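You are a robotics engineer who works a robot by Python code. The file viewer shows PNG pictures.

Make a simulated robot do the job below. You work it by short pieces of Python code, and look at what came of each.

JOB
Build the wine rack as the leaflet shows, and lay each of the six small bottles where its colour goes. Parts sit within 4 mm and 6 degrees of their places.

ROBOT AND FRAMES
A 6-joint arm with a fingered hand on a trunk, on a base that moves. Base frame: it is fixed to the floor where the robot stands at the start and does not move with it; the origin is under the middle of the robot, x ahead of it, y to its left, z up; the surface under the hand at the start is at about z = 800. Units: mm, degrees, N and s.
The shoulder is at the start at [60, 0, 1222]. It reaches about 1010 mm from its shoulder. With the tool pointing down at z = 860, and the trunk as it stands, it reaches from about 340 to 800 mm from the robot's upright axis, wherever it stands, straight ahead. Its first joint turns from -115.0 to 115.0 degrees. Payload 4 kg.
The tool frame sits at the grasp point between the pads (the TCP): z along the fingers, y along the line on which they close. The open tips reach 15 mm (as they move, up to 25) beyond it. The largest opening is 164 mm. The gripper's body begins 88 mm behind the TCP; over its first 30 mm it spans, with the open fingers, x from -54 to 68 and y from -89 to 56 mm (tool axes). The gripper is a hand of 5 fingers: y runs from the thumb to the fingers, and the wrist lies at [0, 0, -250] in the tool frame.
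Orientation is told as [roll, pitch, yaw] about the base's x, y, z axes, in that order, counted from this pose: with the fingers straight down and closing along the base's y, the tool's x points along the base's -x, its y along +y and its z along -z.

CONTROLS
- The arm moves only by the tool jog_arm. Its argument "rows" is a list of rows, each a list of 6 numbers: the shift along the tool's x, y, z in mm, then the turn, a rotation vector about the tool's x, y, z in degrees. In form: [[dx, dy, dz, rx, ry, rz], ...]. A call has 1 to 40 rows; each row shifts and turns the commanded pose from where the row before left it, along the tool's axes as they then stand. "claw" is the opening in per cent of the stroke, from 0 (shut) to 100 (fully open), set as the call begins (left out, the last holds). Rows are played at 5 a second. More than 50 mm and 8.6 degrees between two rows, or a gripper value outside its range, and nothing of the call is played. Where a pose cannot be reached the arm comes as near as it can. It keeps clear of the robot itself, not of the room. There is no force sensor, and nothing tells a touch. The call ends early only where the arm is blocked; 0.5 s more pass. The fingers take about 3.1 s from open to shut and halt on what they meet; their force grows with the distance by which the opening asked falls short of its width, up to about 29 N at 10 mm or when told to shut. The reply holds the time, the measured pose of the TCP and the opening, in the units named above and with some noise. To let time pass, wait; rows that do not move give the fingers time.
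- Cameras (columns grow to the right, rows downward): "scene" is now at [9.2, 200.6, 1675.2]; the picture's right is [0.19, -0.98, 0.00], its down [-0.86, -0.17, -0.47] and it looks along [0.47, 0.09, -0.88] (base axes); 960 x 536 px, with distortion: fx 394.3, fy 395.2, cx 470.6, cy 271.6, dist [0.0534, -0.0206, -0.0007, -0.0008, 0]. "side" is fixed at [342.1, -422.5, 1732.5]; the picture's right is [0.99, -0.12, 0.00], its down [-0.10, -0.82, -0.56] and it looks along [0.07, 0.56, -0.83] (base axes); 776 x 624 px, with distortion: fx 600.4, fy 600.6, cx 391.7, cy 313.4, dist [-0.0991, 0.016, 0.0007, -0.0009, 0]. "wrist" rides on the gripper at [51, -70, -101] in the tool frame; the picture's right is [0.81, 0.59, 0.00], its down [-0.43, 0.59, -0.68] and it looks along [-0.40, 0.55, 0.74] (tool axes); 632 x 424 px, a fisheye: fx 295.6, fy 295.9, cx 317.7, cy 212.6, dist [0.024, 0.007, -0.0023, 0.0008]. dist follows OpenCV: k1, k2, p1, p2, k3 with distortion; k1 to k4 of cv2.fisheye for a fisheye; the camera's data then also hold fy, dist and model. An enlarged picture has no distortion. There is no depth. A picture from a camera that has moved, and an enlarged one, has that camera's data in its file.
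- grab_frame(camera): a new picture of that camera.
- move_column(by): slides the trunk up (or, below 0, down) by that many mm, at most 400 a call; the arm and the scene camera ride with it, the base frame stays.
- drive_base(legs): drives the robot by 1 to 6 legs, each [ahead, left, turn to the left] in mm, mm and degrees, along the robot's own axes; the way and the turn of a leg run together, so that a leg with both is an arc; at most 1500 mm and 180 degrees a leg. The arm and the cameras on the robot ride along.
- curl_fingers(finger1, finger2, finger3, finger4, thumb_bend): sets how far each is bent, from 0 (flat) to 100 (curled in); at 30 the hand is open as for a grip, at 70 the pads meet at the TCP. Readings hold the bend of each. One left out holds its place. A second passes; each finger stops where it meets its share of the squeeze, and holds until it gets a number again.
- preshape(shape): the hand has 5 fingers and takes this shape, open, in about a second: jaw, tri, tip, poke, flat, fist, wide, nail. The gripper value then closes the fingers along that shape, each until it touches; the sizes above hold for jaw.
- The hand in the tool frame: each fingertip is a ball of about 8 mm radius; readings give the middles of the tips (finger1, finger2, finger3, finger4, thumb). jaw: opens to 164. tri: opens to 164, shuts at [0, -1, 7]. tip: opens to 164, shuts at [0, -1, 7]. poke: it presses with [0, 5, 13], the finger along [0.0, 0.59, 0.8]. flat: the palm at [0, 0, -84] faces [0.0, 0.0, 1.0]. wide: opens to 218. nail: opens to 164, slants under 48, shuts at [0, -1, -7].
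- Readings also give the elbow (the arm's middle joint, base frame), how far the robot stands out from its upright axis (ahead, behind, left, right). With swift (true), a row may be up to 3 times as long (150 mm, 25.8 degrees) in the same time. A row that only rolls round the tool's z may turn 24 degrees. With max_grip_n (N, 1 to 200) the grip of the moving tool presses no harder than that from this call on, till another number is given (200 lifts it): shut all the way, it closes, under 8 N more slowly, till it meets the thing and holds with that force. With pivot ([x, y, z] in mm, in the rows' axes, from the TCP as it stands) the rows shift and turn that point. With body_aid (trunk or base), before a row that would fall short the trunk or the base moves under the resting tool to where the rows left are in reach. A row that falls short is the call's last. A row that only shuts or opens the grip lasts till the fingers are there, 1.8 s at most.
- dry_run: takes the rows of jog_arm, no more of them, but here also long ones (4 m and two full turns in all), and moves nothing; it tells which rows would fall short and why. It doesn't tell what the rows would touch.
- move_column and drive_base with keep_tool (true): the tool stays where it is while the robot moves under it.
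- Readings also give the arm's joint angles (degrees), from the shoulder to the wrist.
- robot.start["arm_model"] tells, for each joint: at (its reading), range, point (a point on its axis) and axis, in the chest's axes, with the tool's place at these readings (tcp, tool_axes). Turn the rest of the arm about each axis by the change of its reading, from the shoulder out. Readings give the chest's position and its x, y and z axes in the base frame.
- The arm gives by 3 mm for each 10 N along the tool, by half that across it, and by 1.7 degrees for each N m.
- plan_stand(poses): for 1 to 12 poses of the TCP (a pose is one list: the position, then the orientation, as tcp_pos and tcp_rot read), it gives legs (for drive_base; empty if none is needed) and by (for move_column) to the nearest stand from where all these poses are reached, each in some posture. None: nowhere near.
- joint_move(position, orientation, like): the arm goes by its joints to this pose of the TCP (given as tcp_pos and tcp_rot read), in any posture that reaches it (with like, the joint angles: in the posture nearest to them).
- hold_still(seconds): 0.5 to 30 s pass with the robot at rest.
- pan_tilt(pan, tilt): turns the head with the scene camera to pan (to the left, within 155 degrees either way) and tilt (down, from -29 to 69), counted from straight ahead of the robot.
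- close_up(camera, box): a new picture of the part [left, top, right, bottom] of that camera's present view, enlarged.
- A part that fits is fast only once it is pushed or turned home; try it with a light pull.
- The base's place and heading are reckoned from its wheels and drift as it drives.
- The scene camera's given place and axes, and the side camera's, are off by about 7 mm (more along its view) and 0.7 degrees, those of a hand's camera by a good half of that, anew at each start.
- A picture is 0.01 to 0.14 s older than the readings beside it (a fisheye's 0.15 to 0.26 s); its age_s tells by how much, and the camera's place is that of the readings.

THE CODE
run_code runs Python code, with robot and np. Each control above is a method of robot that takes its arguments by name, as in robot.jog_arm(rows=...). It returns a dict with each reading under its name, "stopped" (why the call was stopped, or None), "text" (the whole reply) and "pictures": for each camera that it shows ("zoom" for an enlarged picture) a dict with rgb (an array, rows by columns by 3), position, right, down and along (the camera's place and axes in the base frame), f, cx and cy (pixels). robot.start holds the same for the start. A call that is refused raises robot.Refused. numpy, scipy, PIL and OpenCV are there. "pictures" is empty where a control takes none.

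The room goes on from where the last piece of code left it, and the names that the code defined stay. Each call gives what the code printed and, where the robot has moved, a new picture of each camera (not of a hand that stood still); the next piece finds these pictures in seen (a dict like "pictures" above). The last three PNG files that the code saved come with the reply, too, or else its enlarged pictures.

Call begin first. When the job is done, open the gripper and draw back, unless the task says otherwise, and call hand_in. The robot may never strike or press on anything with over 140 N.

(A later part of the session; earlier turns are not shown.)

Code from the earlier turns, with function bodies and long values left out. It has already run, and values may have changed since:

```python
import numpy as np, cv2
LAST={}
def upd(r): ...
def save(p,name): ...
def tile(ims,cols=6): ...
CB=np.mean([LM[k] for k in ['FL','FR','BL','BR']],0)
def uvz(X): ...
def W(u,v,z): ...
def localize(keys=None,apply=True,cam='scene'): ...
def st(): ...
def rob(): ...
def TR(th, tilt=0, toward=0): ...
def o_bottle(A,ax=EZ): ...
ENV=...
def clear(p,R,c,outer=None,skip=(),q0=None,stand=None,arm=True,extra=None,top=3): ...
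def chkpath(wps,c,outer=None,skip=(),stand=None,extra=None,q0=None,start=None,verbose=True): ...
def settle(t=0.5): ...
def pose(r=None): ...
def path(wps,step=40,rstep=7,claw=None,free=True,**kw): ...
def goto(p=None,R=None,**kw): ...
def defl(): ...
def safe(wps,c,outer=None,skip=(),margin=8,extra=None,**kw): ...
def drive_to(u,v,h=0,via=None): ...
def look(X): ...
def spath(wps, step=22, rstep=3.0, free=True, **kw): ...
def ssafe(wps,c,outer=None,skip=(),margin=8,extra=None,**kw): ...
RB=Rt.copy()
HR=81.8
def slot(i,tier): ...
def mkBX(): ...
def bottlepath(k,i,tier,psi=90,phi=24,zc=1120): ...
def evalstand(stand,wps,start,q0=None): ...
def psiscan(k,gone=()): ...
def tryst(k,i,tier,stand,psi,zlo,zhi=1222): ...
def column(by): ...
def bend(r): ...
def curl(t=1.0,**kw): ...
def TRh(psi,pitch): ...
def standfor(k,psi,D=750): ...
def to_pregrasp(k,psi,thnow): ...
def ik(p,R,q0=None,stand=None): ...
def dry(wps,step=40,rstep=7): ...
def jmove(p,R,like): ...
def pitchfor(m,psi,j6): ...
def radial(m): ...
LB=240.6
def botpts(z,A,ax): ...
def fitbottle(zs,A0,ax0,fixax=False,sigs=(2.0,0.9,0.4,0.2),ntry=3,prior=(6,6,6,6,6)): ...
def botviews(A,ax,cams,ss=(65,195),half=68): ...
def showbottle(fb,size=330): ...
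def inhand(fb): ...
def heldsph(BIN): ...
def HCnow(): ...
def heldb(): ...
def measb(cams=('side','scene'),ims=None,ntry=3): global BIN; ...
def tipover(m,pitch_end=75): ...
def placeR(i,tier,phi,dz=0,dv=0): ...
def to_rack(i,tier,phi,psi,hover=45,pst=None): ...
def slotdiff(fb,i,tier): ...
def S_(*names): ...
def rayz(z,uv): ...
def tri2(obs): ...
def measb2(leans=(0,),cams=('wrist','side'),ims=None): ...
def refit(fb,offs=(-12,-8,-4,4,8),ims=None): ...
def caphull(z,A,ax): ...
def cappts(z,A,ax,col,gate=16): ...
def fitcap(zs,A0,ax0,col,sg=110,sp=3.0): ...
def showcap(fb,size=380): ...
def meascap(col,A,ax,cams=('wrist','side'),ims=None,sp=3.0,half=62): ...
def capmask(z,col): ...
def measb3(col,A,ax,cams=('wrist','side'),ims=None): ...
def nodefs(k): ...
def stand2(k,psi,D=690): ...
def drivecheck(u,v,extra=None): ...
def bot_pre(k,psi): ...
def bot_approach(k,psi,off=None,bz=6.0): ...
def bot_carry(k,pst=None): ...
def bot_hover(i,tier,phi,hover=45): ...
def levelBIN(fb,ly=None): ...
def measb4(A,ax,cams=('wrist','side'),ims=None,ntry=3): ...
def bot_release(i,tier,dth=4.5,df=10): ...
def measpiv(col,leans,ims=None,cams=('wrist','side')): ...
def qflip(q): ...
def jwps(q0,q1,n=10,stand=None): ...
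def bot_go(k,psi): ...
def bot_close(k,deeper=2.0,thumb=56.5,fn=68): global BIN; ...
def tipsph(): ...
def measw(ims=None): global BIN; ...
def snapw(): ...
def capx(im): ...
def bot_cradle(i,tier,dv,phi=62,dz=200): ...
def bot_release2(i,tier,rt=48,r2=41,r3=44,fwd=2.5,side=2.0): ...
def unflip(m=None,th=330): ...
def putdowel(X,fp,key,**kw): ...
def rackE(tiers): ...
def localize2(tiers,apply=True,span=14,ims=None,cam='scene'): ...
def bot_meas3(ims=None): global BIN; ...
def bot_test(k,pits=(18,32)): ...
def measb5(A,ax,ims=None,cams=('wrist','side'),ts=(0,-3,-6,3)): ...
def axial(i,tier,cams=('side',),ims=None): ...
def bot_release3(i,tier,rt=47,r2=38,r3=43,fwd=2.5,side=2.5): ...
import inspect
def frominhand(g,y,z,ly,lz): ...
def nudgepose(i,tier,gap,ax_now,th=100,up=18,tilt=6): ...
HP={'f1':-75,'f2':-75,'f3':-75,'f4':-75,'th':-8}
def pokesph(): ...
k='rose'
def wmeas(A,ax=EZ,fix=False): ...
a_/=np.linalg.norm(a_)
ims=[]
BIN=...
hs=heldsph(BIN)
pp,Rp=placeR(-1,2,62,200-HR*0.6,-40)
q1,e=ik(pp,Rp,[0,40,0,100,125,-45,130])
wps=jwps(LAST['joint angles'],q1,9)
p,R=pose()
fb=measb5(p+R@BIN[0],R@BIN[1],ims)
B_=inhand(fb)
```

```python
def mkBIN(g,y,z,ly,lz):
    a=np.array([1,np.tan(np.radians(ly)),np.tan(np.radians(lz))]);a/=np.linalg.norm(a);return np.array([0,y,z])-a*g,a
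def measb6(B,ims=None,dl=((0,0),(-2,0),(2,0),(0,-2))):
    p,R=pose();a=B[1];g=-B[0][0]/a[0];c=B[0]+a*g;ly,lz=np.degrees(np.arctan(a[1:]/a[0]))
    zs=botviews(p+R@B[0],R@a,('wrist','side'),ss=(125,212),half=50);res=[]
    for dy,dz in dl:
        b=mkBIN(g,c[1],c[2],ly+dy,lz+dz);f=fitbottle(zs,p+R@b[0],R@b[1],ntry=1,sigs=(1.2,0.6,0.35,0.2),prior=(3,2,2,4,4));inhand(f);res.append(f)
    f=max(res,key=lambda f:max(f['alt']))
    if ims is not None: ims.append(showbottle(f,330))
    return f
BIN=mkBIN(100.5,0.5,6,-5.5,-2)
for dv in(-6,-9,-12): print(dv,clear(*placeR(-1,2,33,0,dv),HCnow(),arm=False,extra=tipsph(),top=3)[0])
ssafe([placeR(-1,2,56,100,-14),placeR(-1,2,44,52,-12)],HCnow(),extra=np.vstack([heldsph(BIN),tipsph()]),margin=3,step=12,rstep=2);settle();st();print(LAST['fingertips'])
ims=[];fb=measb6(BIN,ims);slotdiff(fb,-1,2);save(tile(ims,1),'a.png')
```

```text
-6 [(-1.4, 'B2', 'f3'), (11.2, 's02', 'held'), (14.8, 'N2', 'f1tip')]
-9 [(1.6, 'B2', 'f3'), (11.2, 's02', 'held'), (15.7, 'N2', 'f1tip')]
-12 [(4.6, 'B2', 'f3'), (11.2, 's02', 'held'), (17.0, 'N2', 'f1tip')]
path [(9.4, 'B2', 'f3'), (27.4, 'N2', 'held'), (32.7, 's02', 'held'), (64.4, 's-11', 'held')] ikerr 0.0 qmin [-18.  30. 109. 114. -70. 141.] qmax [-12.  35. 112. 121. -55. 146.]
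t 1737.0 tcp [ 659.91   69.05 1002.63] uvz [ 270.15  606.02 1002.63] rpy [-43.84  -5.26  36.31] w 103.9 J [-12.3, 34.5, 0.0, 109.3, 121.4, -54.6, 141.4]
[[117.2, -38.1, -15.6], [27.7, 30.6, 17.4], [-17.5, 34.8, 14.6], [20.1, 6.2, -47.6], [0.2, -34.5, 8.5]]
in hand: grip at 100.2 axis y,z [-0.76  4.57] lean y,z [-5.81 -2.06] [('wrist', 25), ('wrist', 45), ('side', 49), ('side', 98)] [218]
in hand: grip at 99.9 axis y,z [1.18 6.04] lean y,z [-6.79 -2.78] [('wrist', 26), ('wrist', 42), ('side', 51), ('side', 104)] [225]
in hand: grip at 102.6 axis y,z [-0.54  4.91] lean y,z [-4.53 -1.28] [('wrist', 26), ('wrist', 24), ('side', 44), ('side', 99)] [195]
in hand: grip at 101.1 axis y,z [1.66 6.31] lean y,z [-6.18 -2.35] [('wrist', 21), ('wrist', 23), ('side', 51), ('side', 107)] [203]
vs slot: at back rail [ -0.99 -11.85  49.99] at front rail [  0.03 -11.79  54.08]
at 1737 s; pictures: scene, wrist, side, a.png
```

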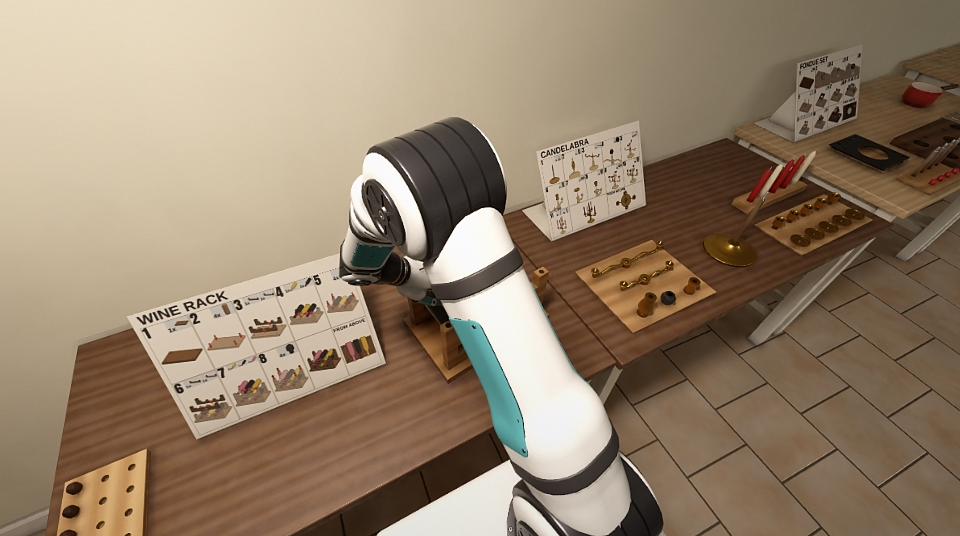

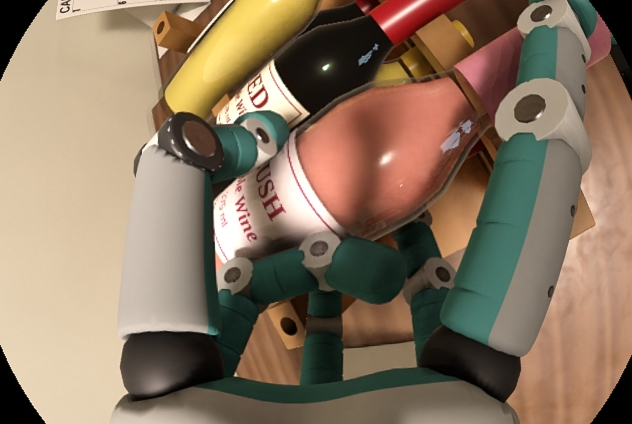

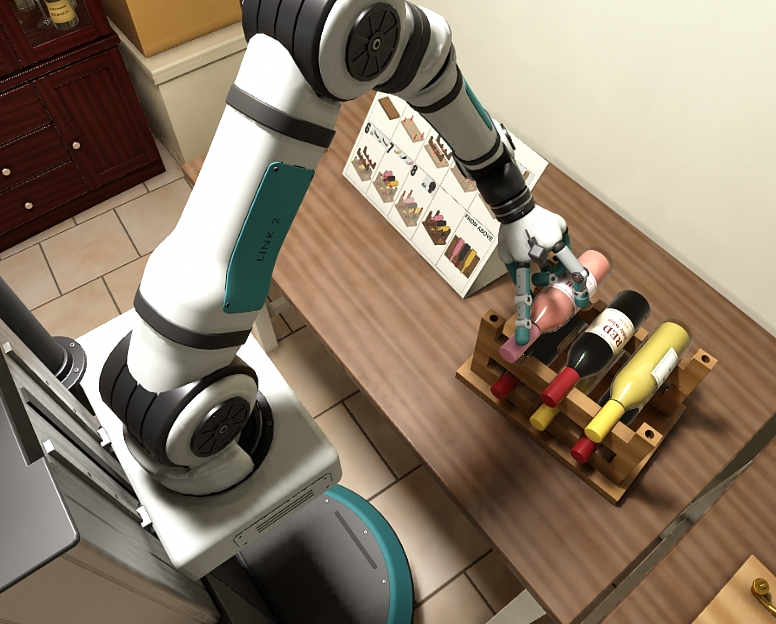

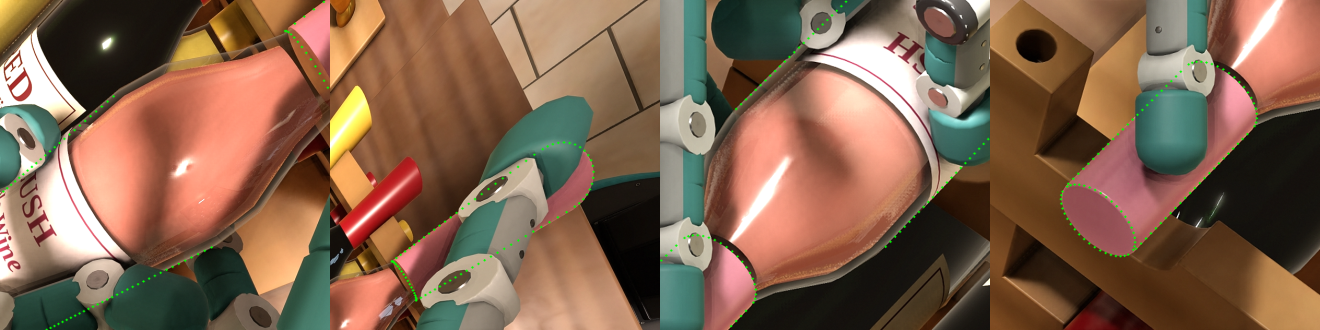

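```python
BIN=mkBIN(100.2,0.8,5.8,-6.5,-2.5)
for dv in(-10,-11,-12): print(dv,clear(*placeR(-1,2,34,0,dv),HCnow(),arm=False,extra=tipsph(),top=3)[0])
wp=[placeR(-1,2,35,35,-12),placeR(-1,2,34,20,-11.5)];chkpath(wp,HCnow(),extra=tipsph())
spath(wp,step=8,rstep=2);settle();print(defl(),LAST['fingertips'])
ims=[];fb=measb6(BIN,ims,dl=((0,0),(-1.5,0),(1.5,0)));slotdiff(fb,-1,2);save(tile(ims,1),'a.png')
```

```text
-10 [(1.9, 'B2', 'f3'), (11.4, 's02', 'held'), (14.7, 'N2', 'f1tip')]
-11 [(2.9, 'B2', 'f3'), (11.4, 's02', 'held'), (15.2, 'N2', 'f1tip')]
-12 [(3.9, 'B2', 'f3'), (11.4, 's02', 'held'), (15.6, 'N2', 'f1tip')]
path [(3.4, 'B2', 'f3'), (21.2, 's02', 'held'), (32.9, 'N2', 'f1'), (36.7, 's-11', 'held')] ikerr 0.0 qmin [ -9.  33. 110. 128. -47. 135.] qmax [ -8.  35. 110. 128. -45. 136.]
[0.15 0.27 0.16] [[117.2, -38.1, -15.6], [27.7, 30.6, 17.4], [-17.5, 34.8, 14.6], [19.7, 6.2, -47.2], [0.2, -34.5, 8.5]]
in hand: grip at 99.7 axis y,z [0.15 6.16] lean y,z [-6.28 -2.72] [('wrist', 24), ('wrist', 36), ('side', 48), ('side', 104)] [215]
in hand: grip at 99.5 axis y,z [1.32 7.3 ] lean y,z [-6.9  -3.27] [('wrist', 21), ('wrist', 34), ('side', 50), ('side', 101)] [207]
in hand: grip at 99.7 axis y,z [0.22 6.27] lean y,z [-6.32 -2.78] [('wrist', 24), ('wrist', 37), ('side', 49), ('side', 104)] [214]
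vs slot: at back rail [  1.01 -12.08  20.09] at front rail [  0.14 -12.08  20.35]
at 1740 s; pictures: scene, wrist, side, a.png
```

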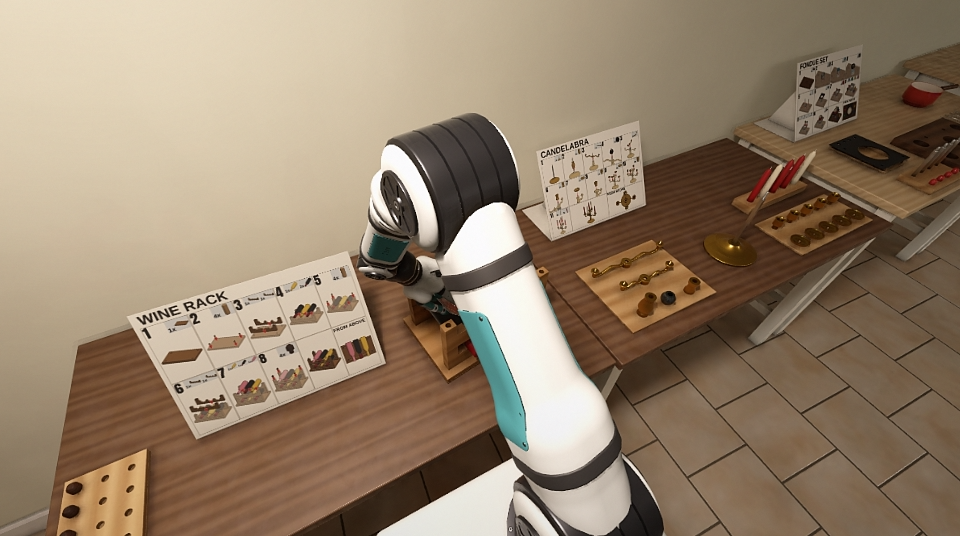

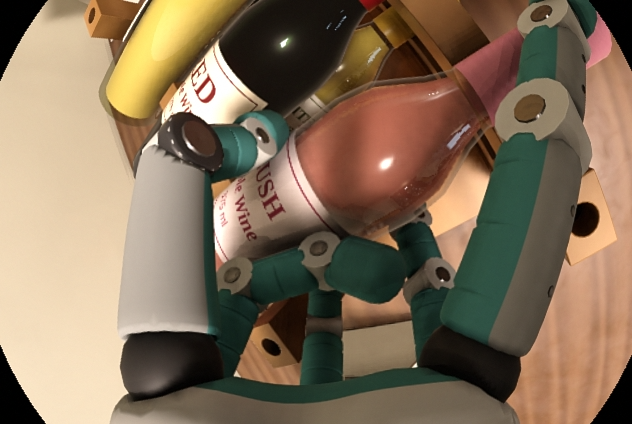

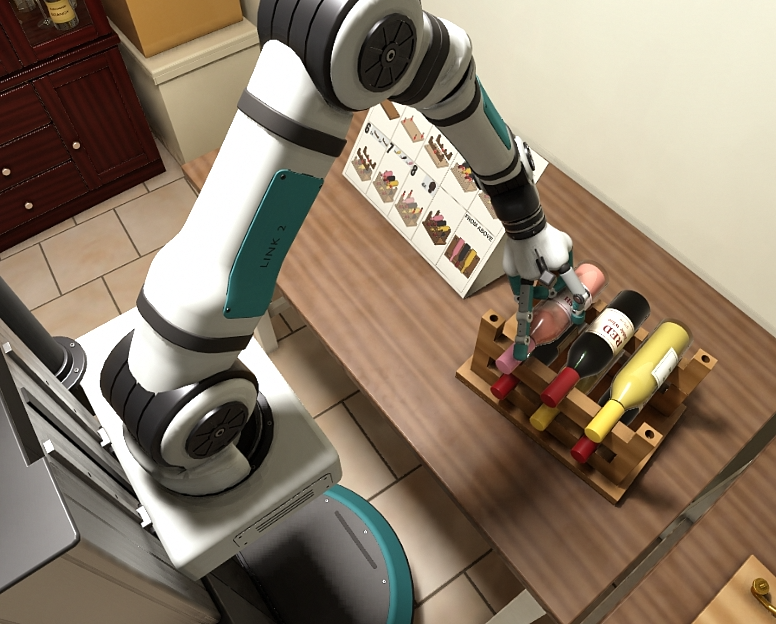

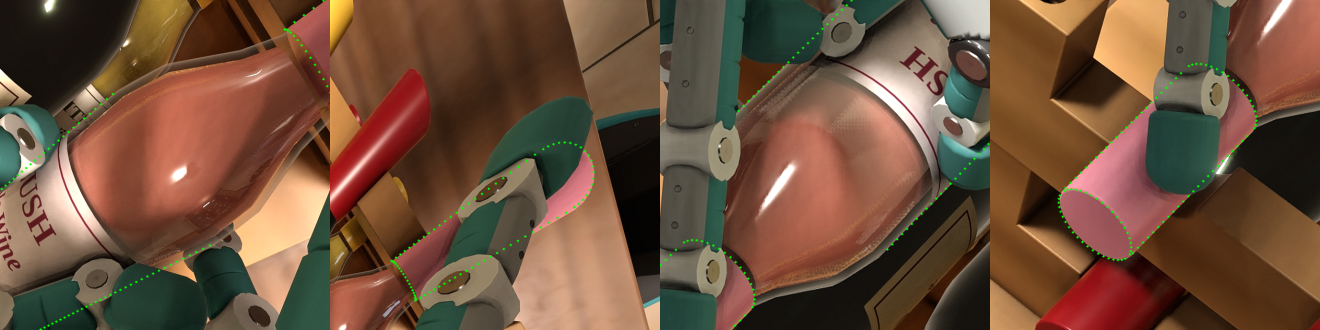

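```python
src=inspect.getsource(axial).replace("def axial(i,tier,cams=('side',),ims=None):","def axial(i,tier,cams=('side',),ims=None,mid=0):").replace("np.arange(-9,9.1,0.7)","mid+np.arange(-9,9.1,0.7)")
exec(src,globals())
p,R=pose();p=p-[0,0,14]-RB[:,0]*0.4
spath([(p,R)],step=4);settle();print(defl(),LAST['fingertips'])
for kk in range(8):
    p=p-[0,0,2.0 if kk<2 else 1.5]
    path([(p,R)],step=3,free=False);settle(0.5);df=defl();print(kk,df,LAST['fingertips'][1:3],LAST['fingertips'][4])
    if df[2]>1.4: break
ims=[];axial(-1,2,ims=ims,mid=-10);save(tile(ims,1),'a.png')
```

```text
[ 1.2  -0.03 -0.03] [[117.2, -38.1, -15.6], [27.7, 30.6, 17.4], [-17.5, 34.8, 14.6], [19.7, 6.2, -47.2], [0.2, -34.5, 8.5]]
0 [0.77 0.11 0.36] [[27.7, 30.6, 17.4], [-17.5, 34.8, 14.6]] [0.2, -34.5, 8.5]
1 [1.22 0.34 1.16] [[27.7, 30.6, 17.4], [-17.5, 34.8, 14.6]] [0.2, -34.5, 8.5]
2 [ 1.09 -0.6  -0.24] [[27.7, 30.6, 17.4], [-17.5, 34.8, 14.6]] [0.2, -34.5, 8.5]
3 [ 1.05 -0.92  0.56] [[27.7, 30.6, 17.4], [-17.5, 34.8, 14.6]] [0.2, -34.5, 8.5]
4 [0.73 0.24 1.66] [[27.7, 30.6, 17.4], [-17.5, 34.8, 14.6]] [0.2, -34.5, 8.5]
slot -1 2 lateral bottom/neck [ 1.22 -0.44] axial -11.33 score 150
at 1747 s; pictures: scene, wrist, side, a.png
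```

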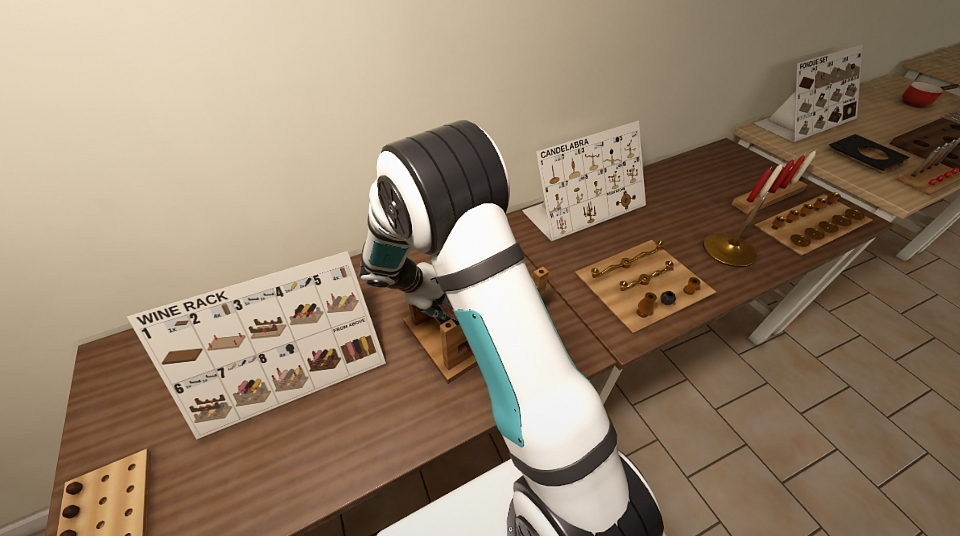

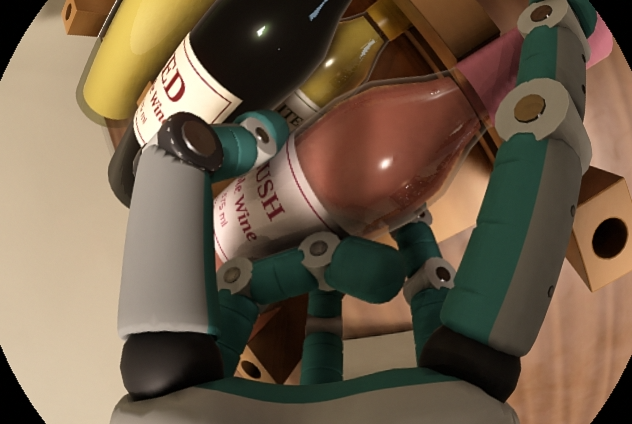

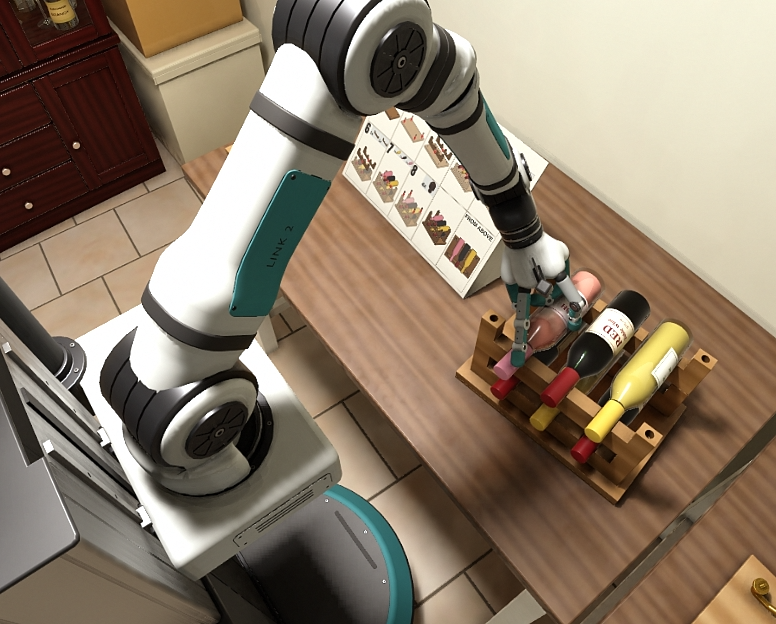

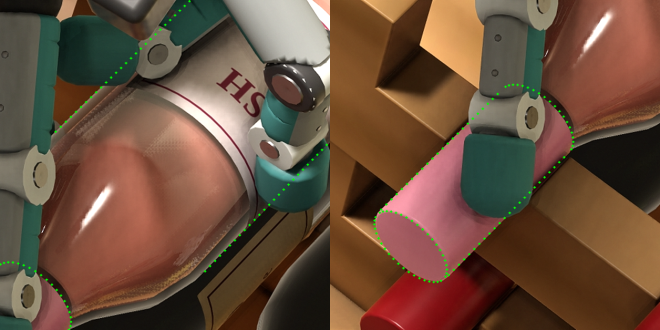

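```python
print(LAST['bend'])
curl(0.8,thumb_bend=bend(46),finger2=bend(38),finger3=bend(43))
p,R=pose();print(defl());ims=[];a=axial(-1,2,ims=ims,mid=-10);save(tile(ims,1),'a.png')
A,ax=slot(-1,2);ENV['s-12']=o_bottle(A+RB[:,1]*a,ax)
for fwd,side,back in[(0,0,0),(2.5,2.5,3),(3.5,3.5,3)]:
    p1=p-RB[:,1]*fwd+R[:,1]*side-R[:,2]*back
    print(fwd,side,back,[clear(p1-R[:,2]*t,R,HCnow(),arm=False,top=3)[0] for t in(0,8,20,40)])
```

```text
[0.0, 51.0, 52.0, 100.0, 58.0]
bend [0.0, 48.0, 53.0, 100.0, 51.0] tips [[117.2, -38.1, -15.6], [24.2, 40.3, 15.4], [-26.1, 34.4, 6.0], [19.2, 3.6, -49.5], [-0.1, -47.6, 6.8]]
[-0.31  1.31  0.76]
slot -1 2 lateral bottom/neck [1.93 0.41] axial -11.42 score 147
0 0 0 [[(-6.2, 's-12', 'f3tip'), (1.8, 'B2', 'f3'), (5.4, 's02', 'thtip')], [(-5.7, 's-12', 'f3tip'), (2.3, 'B2', 'f3'), (12.8, 's02', 'thtip')], [(-1.5, 's-12', 'f3tip'), (5.1, 'B2', 'f3'), (21.0, 'N2', 'f1')], [(8.1, 'B2', 'f3'), (11.4, 's-12', 'f3tip'), (25.3, 'N2', 'f1')]]
2.5 2.5 3 [[(-3.8, 's-12', 'f3tip'), (4.2, 'B2', 'f3'), (9.2, 's02', 'thtip')], [(-2.6, 's-12', 'f3tip'), (5.5, 'B2', 'f3'), (16.0, 'N2', 'f1')], [(2.2, 's-12', 'f3tip'), (8.2, 'B2', 'f3'), (19.2, 'N2', 'f1')], [(11.2, 'B2', 'f3'), (15.3, 's-12', 'f3tip'), (24.3, 'N2', 'f1')]]
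3.5 3.5 3 [[(-2.8, 's-12', 'f3tip'), (5.1, 'B2', 'f3'), (9.6, 's02', 'thtip')], [(-1.6, 's-12', 'f3tip'), (6.7, 'B2', 'f3'), (15.0, 'N2', 'f1')], [(3.0, 's-12', 'f3tip'), (9.2, 'B2', 'f3'), (18.2, 'N2', 'f1')], [(12.3, 'B2', 'f3'), (15.9, 's-12', 'f3tip'), (23.5, 'N2', 'f1')]]
at 1749 s; pictures: scene, wrist, side, a.png
```

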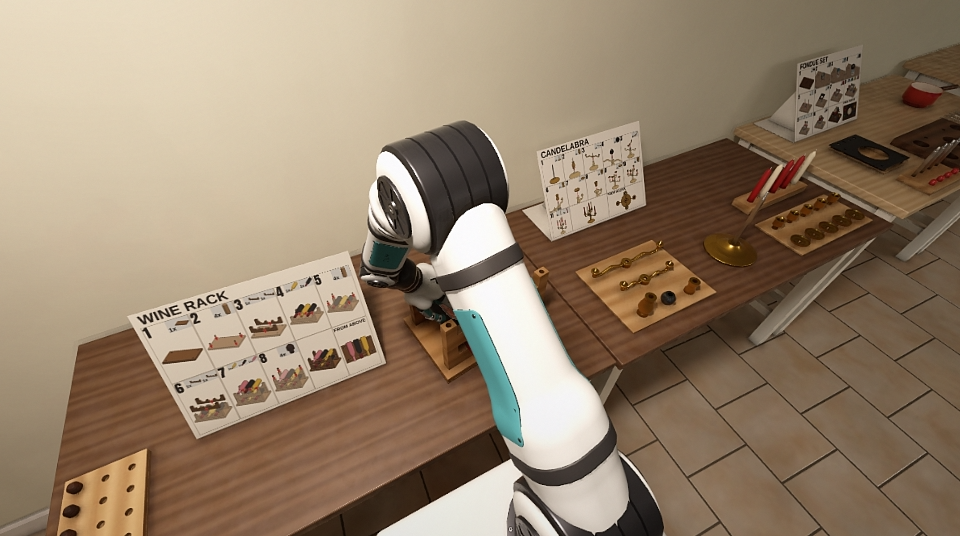

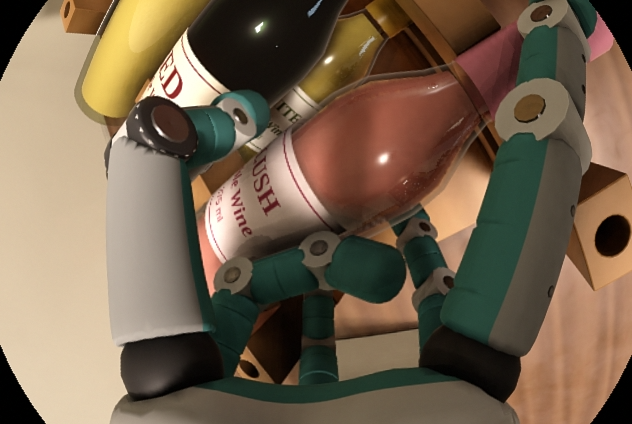

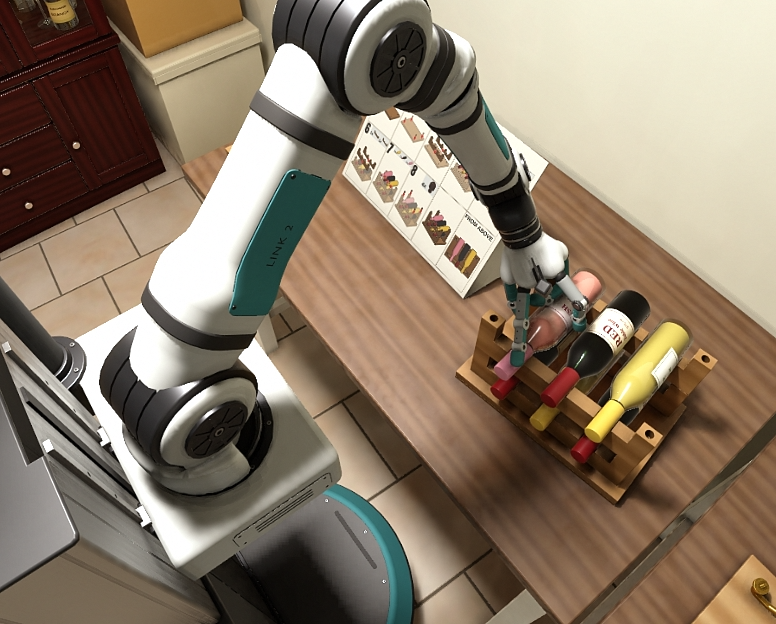

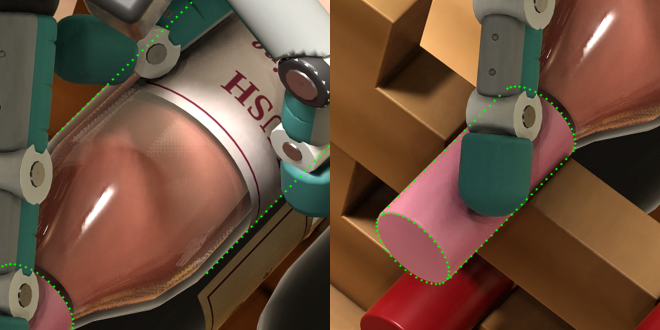

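```python
curl(0.8,finger2=bend(54));print(defl())
p,R=pose();p1=p-RB[:,1]*3+R[:,1]*3.5-R[:,2]*3
o=[clear(p1-R[:,2]*t,R,HCnow(),arm=False,top=3)[0] for t in(0,8,20,40)];print(o)
if LAST['fingertips'][1][2]<10 and min(x[0][0] for x in o)>-4:
    path([(p1,R),(p1-R[:,2]*24,R)],step=4,free=False);settle();print(defl());axial(-1,2,mid=-10)
    path([(p1-R[:,2]*60,R),(p1-R[:,2]*60+[0,0,100],R)],step=20);settle();st()
ims=[];a=axial(-1,2,ims=ims,mid=-10);axial(0,2,ims=ims);save(tile(ims,1),'a.png')
```

```text
bend [0.0, 44.0, 52.0, 99.0, 51.0] tips [[117.2, -38.1, -15.6], [35.5, 48.6, 9.2], [-25.2, 35.8, 6.4], [18.6, 5.9, -45.5], [-0.1, -47.6, 6.8]]
[-1.19  0.18  2.26]
[[(-2.3, 's-12', 'f3tip'), (4.5, 'B2', 'f3'), (9.6, 's02', 'thtip')], [(-1.2, 's-12', 'f3tip'), (6.1, 'B2', 'f3'), (15.0, 'N2', 'f1')], [(3.4, 's-12', 'f3tip'), (8.4, 'B2', 'f3'), (18.2, 'N2', 'f1')], [(11.4, 'B2', 'f3'), (16.2, 's-12', 'f3tip'), (23.4, 'N2', 'f1')]]
[ 0.84 -0.59 -1.07]
slot -1 2 lateral bottom/neck [ 1.19 -0.38] axial -11.48 score 182
t 1756.6 tcp [ 632.16   94.61 1099.34] uvz [ 234.14  594.77 1099.34] rpy [-33.68  -5.68  34.88] w 104.3 J [-12.8, 20.4, 0.0, 109.3, 138.3, -57.6, 124.7]
slot -1 2 lateral bottom/neck [ 1.18 -0.39] axial -11.46 score 203
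slot 0 2 lateral bottom/neck [ 1.38 -0.21] axial 0.86 score 209
at 1757 s; pictures: scene, wrist, side, a.png
```

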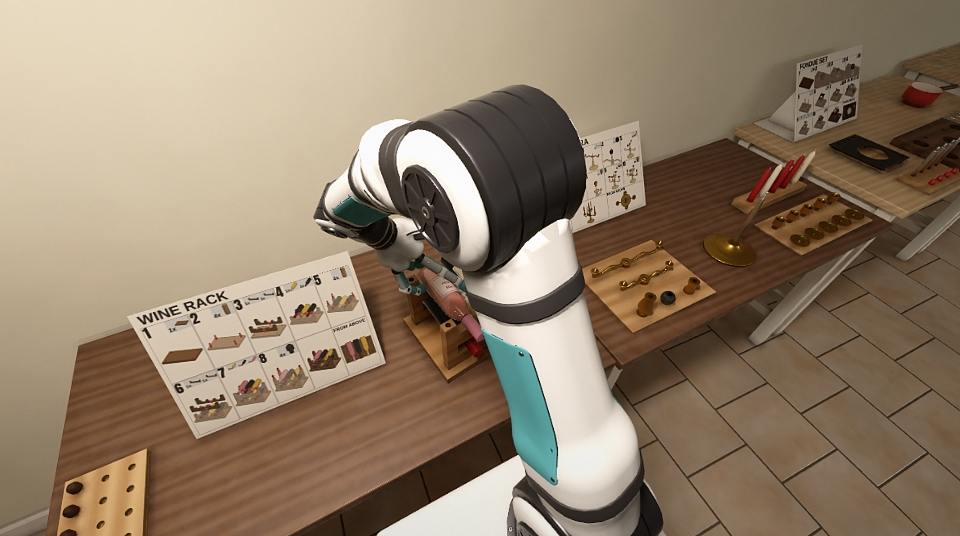

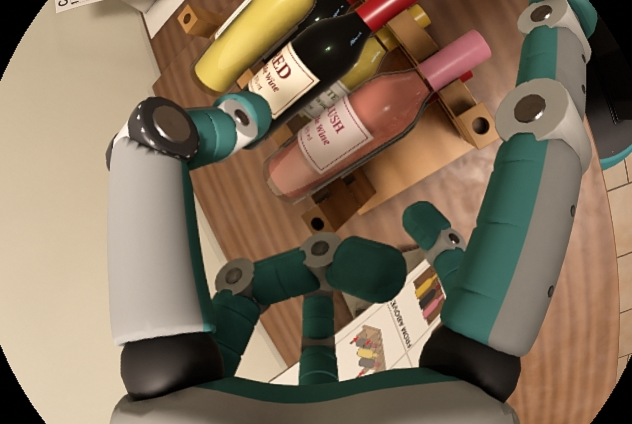

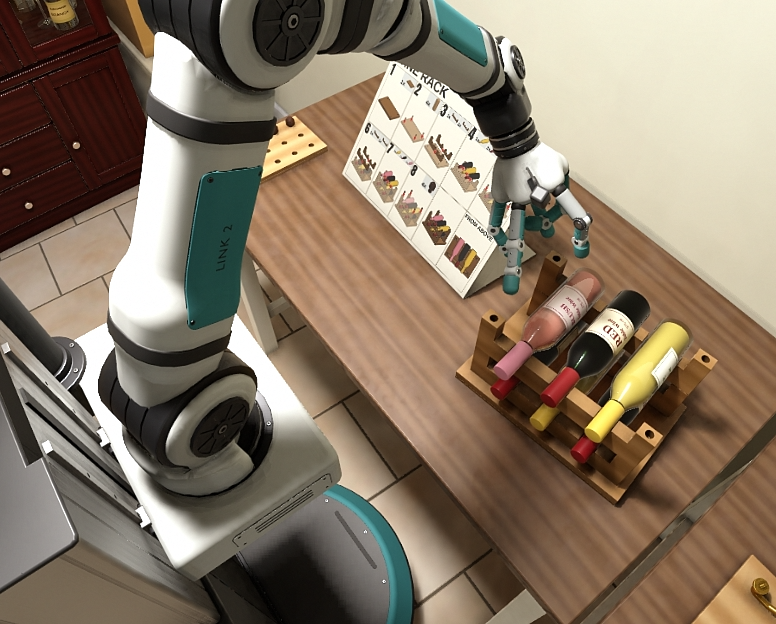

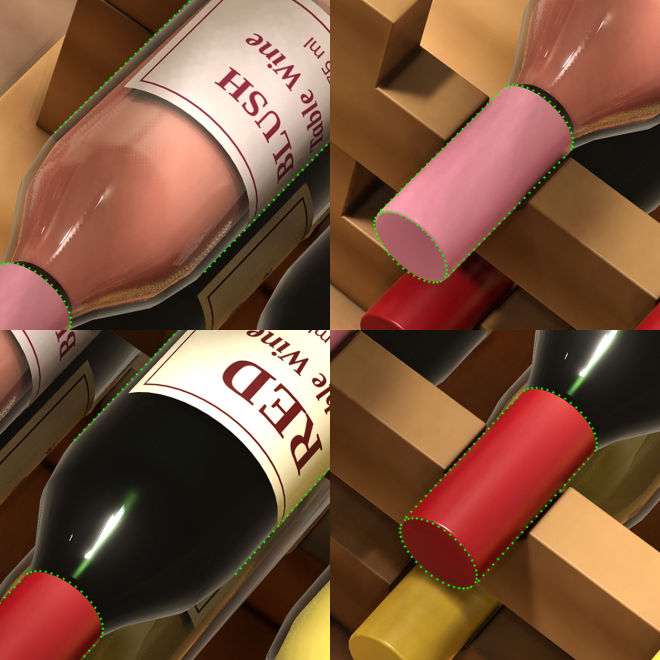

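```python
unflip(th=290)
r=upd(robot.preshape(shape='poke'));settle(2.5);print(LAST['bend'],LAST['fingertips'])
a0=-11.46;TT=np.array(LAST['fingertips'][4])
def frontpose(gap,tilt=28,up=2,th=278.9):
    A,ax=slot(-1,2);R=TR(th,tilt,98.9)
    return A+ax*LB+RB[:,1]*(a0-8-gap)+[0,0,up]-R@TT,R
for tilt in(20,28,36):
    for gap in(15,-15):
        P,Rr=frontpose(gap,tilt);print(tilt,gap,clear(P,Rr,HP,arm=False,top=3,extra=pokesph())[0],ik(P,Rr,[10,20,0,120,0,20,-20]))
```

```text
path [(100.2, 'N2', 'f2tip'), (101.4, 'leaflet', 'f3'), (101.9, 'B2', 'f3tip'), (116.2, 's-12', 'f2tip')] ikerr 0.0 qmin [-13.   7. 108. 139. -64. 115.] qmax [-10.  19. 112. 141. -59. 123.]
joint path (115.2, 'leaflet', 'f3tip') [  6.42   9.37   0.   103.4   -0.01  67.23 -26.81] 2.08206086255139e-05
joint_move took 5.7 [6.8, 9.1, 0.0, 103.4, 0.0, 67.4, -27.3]
t 1763.9 tcp [ 615.26   48.9  1190.6 ] uvz [ 265.28  557.28 1190.6 ] rpy [  0.   0. -40.] w 104.2 J [6.8, 9.2, 0.0, 103.4, 0.1, 67.4, -27.2]
[75.0, 75.0, 76.0, 76.0, 83.0] [[25.0, -9.0, -30.3], [16.8, 22.4, -31.9], [-16.6, 22.1, -31.9], [-25.3, -8.5, -32.3], [-0.3, -0.1, 6.9]]
20 15 [(22.0, 's-12', 'thtip'), (22.4, 'N2', 'held'), (46.2, 's02', 'held')] (array([ 19.94,  13.3 ,   0.  , 145.35,  66.51,  10.3 , -93.98]), 1.6833726830801958)
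20 -15 [(-8.0, 's-12', 'thtip'), (6.7, 'N2', 'held'), (34.3, 's02', 'held')] (array([ 17.34,  15.95,   0.  , 140.98,  58.25,  10.15, -83.13]), 1.4393191786421502)
28 15 [(21.6, 's-12', 'thtip'), (32.0, 'N2', 'held'), (50.0, 's02', 'held')] (array([  23.87,   14.65,    0.  ,  147.  ,  100.21,   15.54, -131.32]), 12.192842543828505)
28 -15 [(-8.4, 's-12', 'thtip'), (11.6, 'N2', 'held'), (35.4, 's02', 'held')] (array([  20.54,   16.  ,    0.  ,  145.38,  111.87,   14.76, -139.53]), 2.1450079359515026)
36 15 [(21.0, 's-12', 'thtip'), (41.3, 'N2', 'held'), (53.9, 's02', 'held')] (array([  28.88,   18.09,    0.  ,  147.  ,  109.89,   24.51, -146.42]), 27.235185497491994)
36 -15 [(-9.0, 's-12', 'thtip'), (17.4, 'N2', 'held'), (36.5, 's02', 'held')] (array([  24.23,   18.61,    0.  ,  147.  ,  125.03,   24.3 , -156.52]), 10.563974677858203)
at 1768 s; pictures: scene, wrist, side
```

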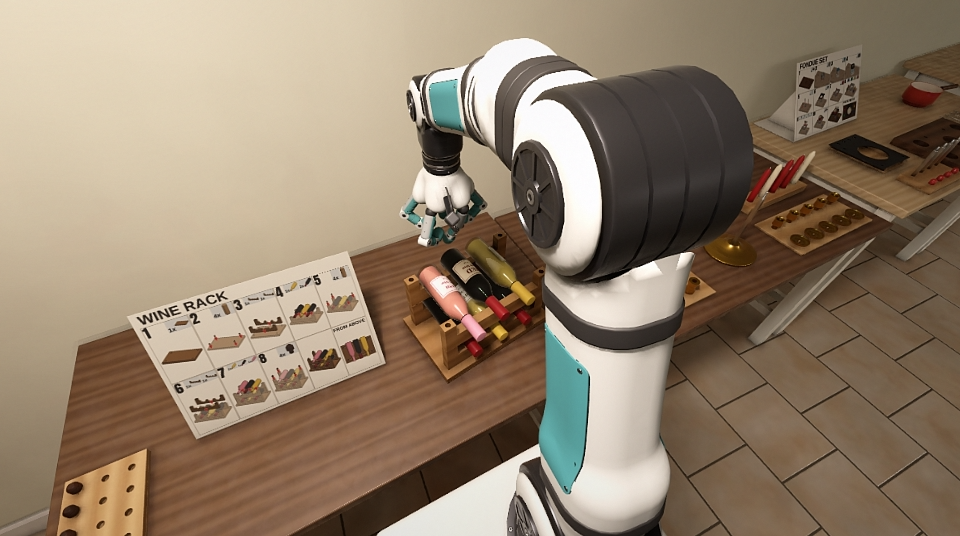

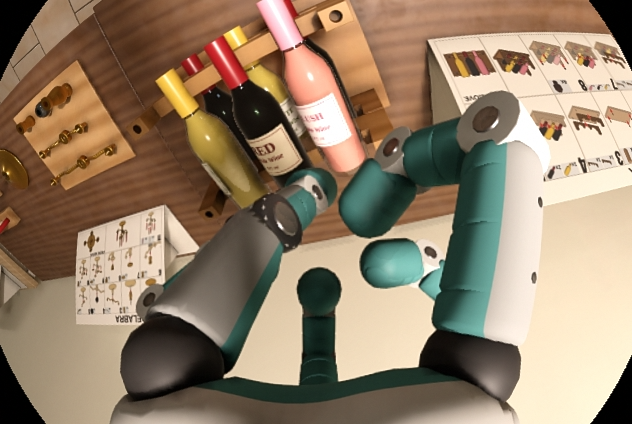

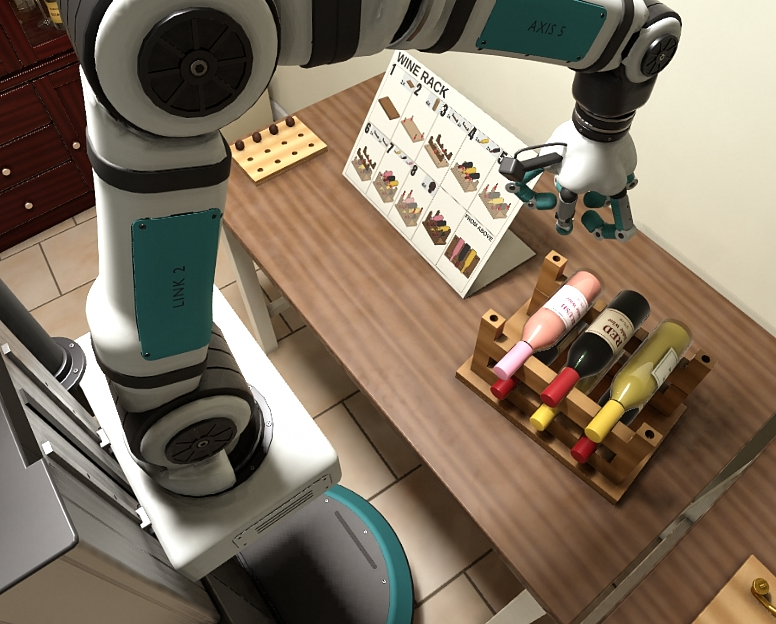

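```python
drivecheck(230,-150);drive_to(230,-150);look(CB+[0,0,60]);(u0,v0),h=rob()
goto(W(u0-60,v0+520,1190),TR(280));settle();localize()
for tilt in(24,28):
    for gap in(15,-15):
        P,Rr=frontpose(gap,tilt);print(tilt,gap,clear(P,Rr,HP,arm=False,top=3,extra=pokesph())[0],ik(P,Rr,[10,20,0,120,0,20,-20]))
```

```text
drive clearance (192.0, 'N2', 'thtip')
robot (array([ 230.17, -152.22]), np.float64(-0.599354591997713)) None
localize ['FL', 'FR', 'BR'] shift [0.74 1.58] rot 0.079 res [0.24 0.1  0.18]
24 15 [(21.8, 's-12', 'thtip'), (27.2, 'N2', 'held'), (48.1, 's02', 'held')] (array([ 10.59,  28.45,   0.  , 120.58,  42.92,  11.45, -60.61]), 0.8723757711502272)
24 -15 [(-8.2, 's-12', 'thtip'), (9.1, 'N2', 'held'), (34.9, 's02', 'held')] (array([  9.37,  31.35,   0.  , 115.28,  34.92,  12.87, -51.36]), 0.6043885953029867)
28 15 [(21.6, 's-12', 'thtip'), (32.0, 'N2', 'held'), (50.0, 's02', 'held')] (array([ 11.35,  28.05,   0.  , 122.99,  72.23,   9.85, -90.43]), 1.9475215381119029)
28 -15 [(-8.4, 's-12', 'thtip'), (11.6, 'N2', 'held'), (35.4, 's02', 'held')] (array([ 10.  ,  30.84,   0.  , 117.85,  60.16,  10.07, -76.96]), 1.5205729542212998)
at 1774 s; pictures: scene, wrist, side, 3572_zoom.png, 3573_zoom.png, 3574_zoom.png
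```

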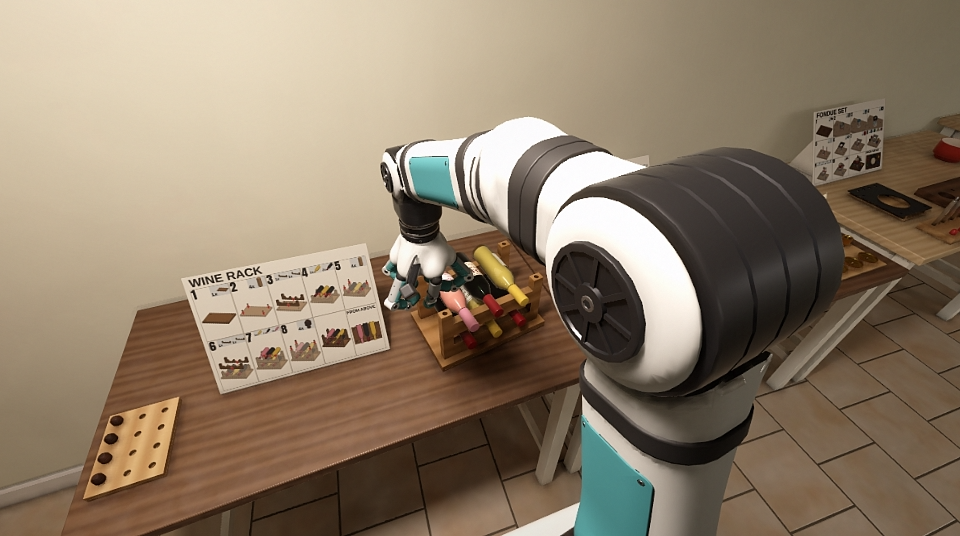

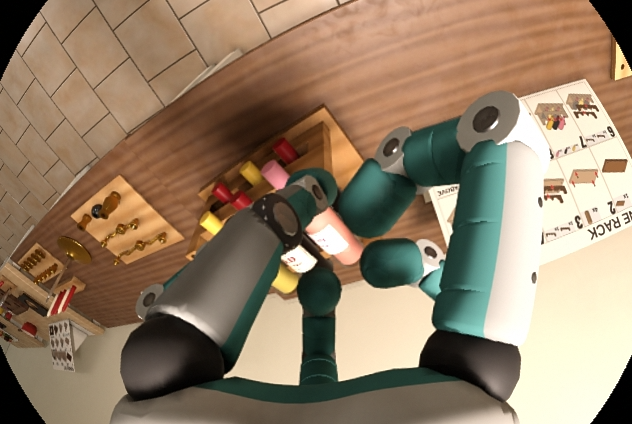

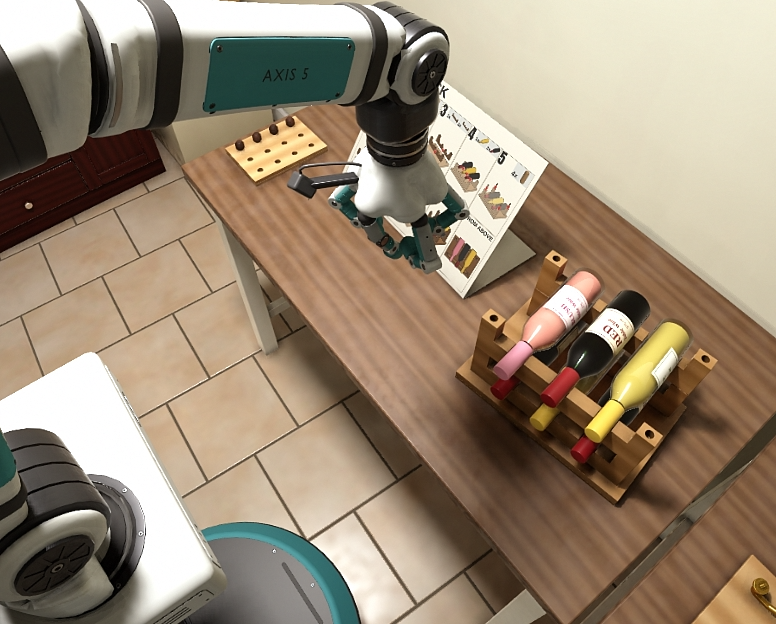

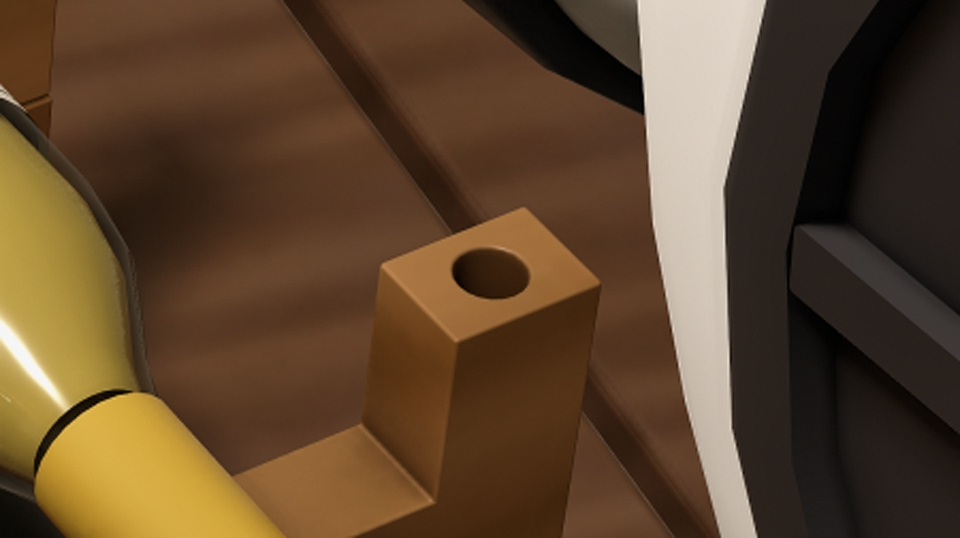

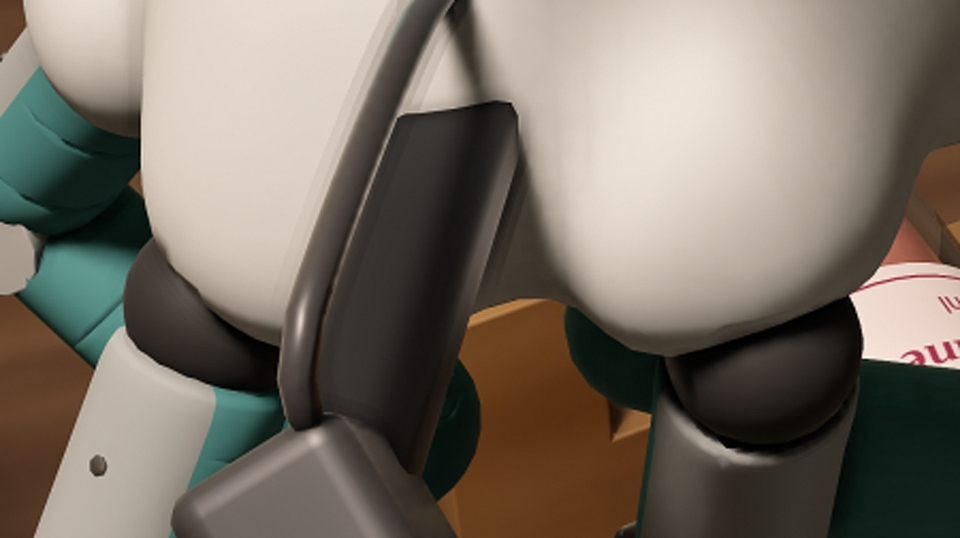

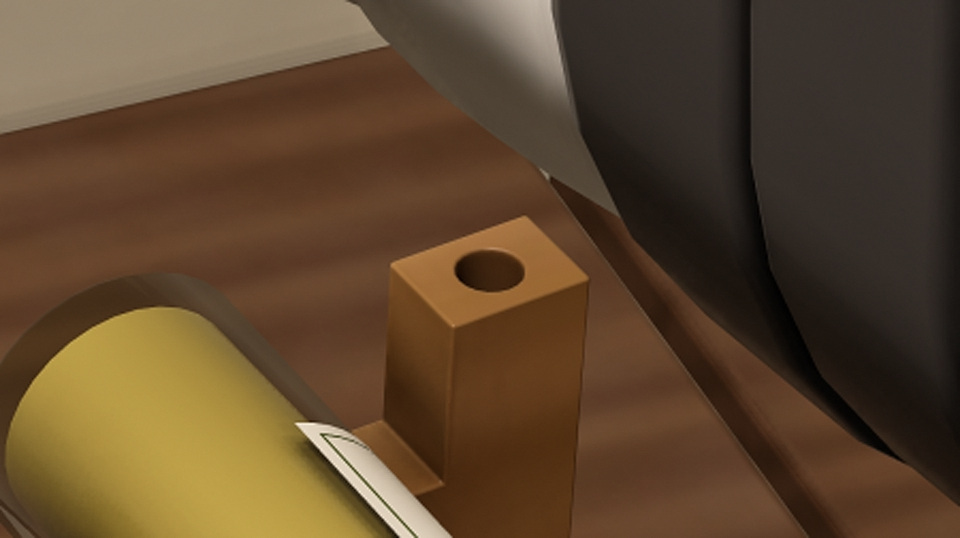

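```python
p,R=pose();(u0,v0),h=rob();zc=LAST['chest position'][2]
print(clear(p-[0,0,130],R,HP,stand=(u0,v0,h,zc-130),extra=pokesph(),top=2)[0])
column(-130);settle()
P,Rr=frontpose(15,25);print(ik(P,Rr,[10,20,0,120,0,20,-20]))
safe([(P+[0,0,70]-RB[:,1]*25,Rr),(P,Rr)],HP,extra=pokesph(),margin=12,step=14,rstep=4);settle();st()
ims=[];axial(-1,2,ims=ims,mid=-6);axial(-1,2,cams=('scene',),ims=ims,mid=-6);save(tile(ims,1),'a.png')
```

```text
[(119.7, 'N2', 'held'), (157.9, 's-12', 'held')]
(array([ 10.71,  12.4 ,   0.  , 119.99,  19.63,  25.26, -36.11]), 0.1667220498898117)
path [(21.8, 's-12', 'thtip'), (28.4, 'N2', 'held'), (48.5, 's02', 'held'), (69.6, 's-11', 'thtip')] ikerr 0.0 qmin [ -5.   2. 110.   0.  25. -36.] qmax [ 12.  12. 121.  20.  61.  -5.]
t 1781.3 tcp [532.44 -39.24 954.29] uvz [300.21 441.48 954.29] rpy [ 24.85  -0.   -50.91] w 0.0 J [11.1, 12.0, 0.0, 120.3, 20.0, 25.5, -37.0]
slot -1 2 lateral bottom/neck [ 1.29 -0.47] axial -11.62 score 132
slot -1 2 lateral bottom/neck [ 1.1  -0.83] axial -11.07 score 150
at 1781 s; pictures: scene, wrist, side, a.png
```

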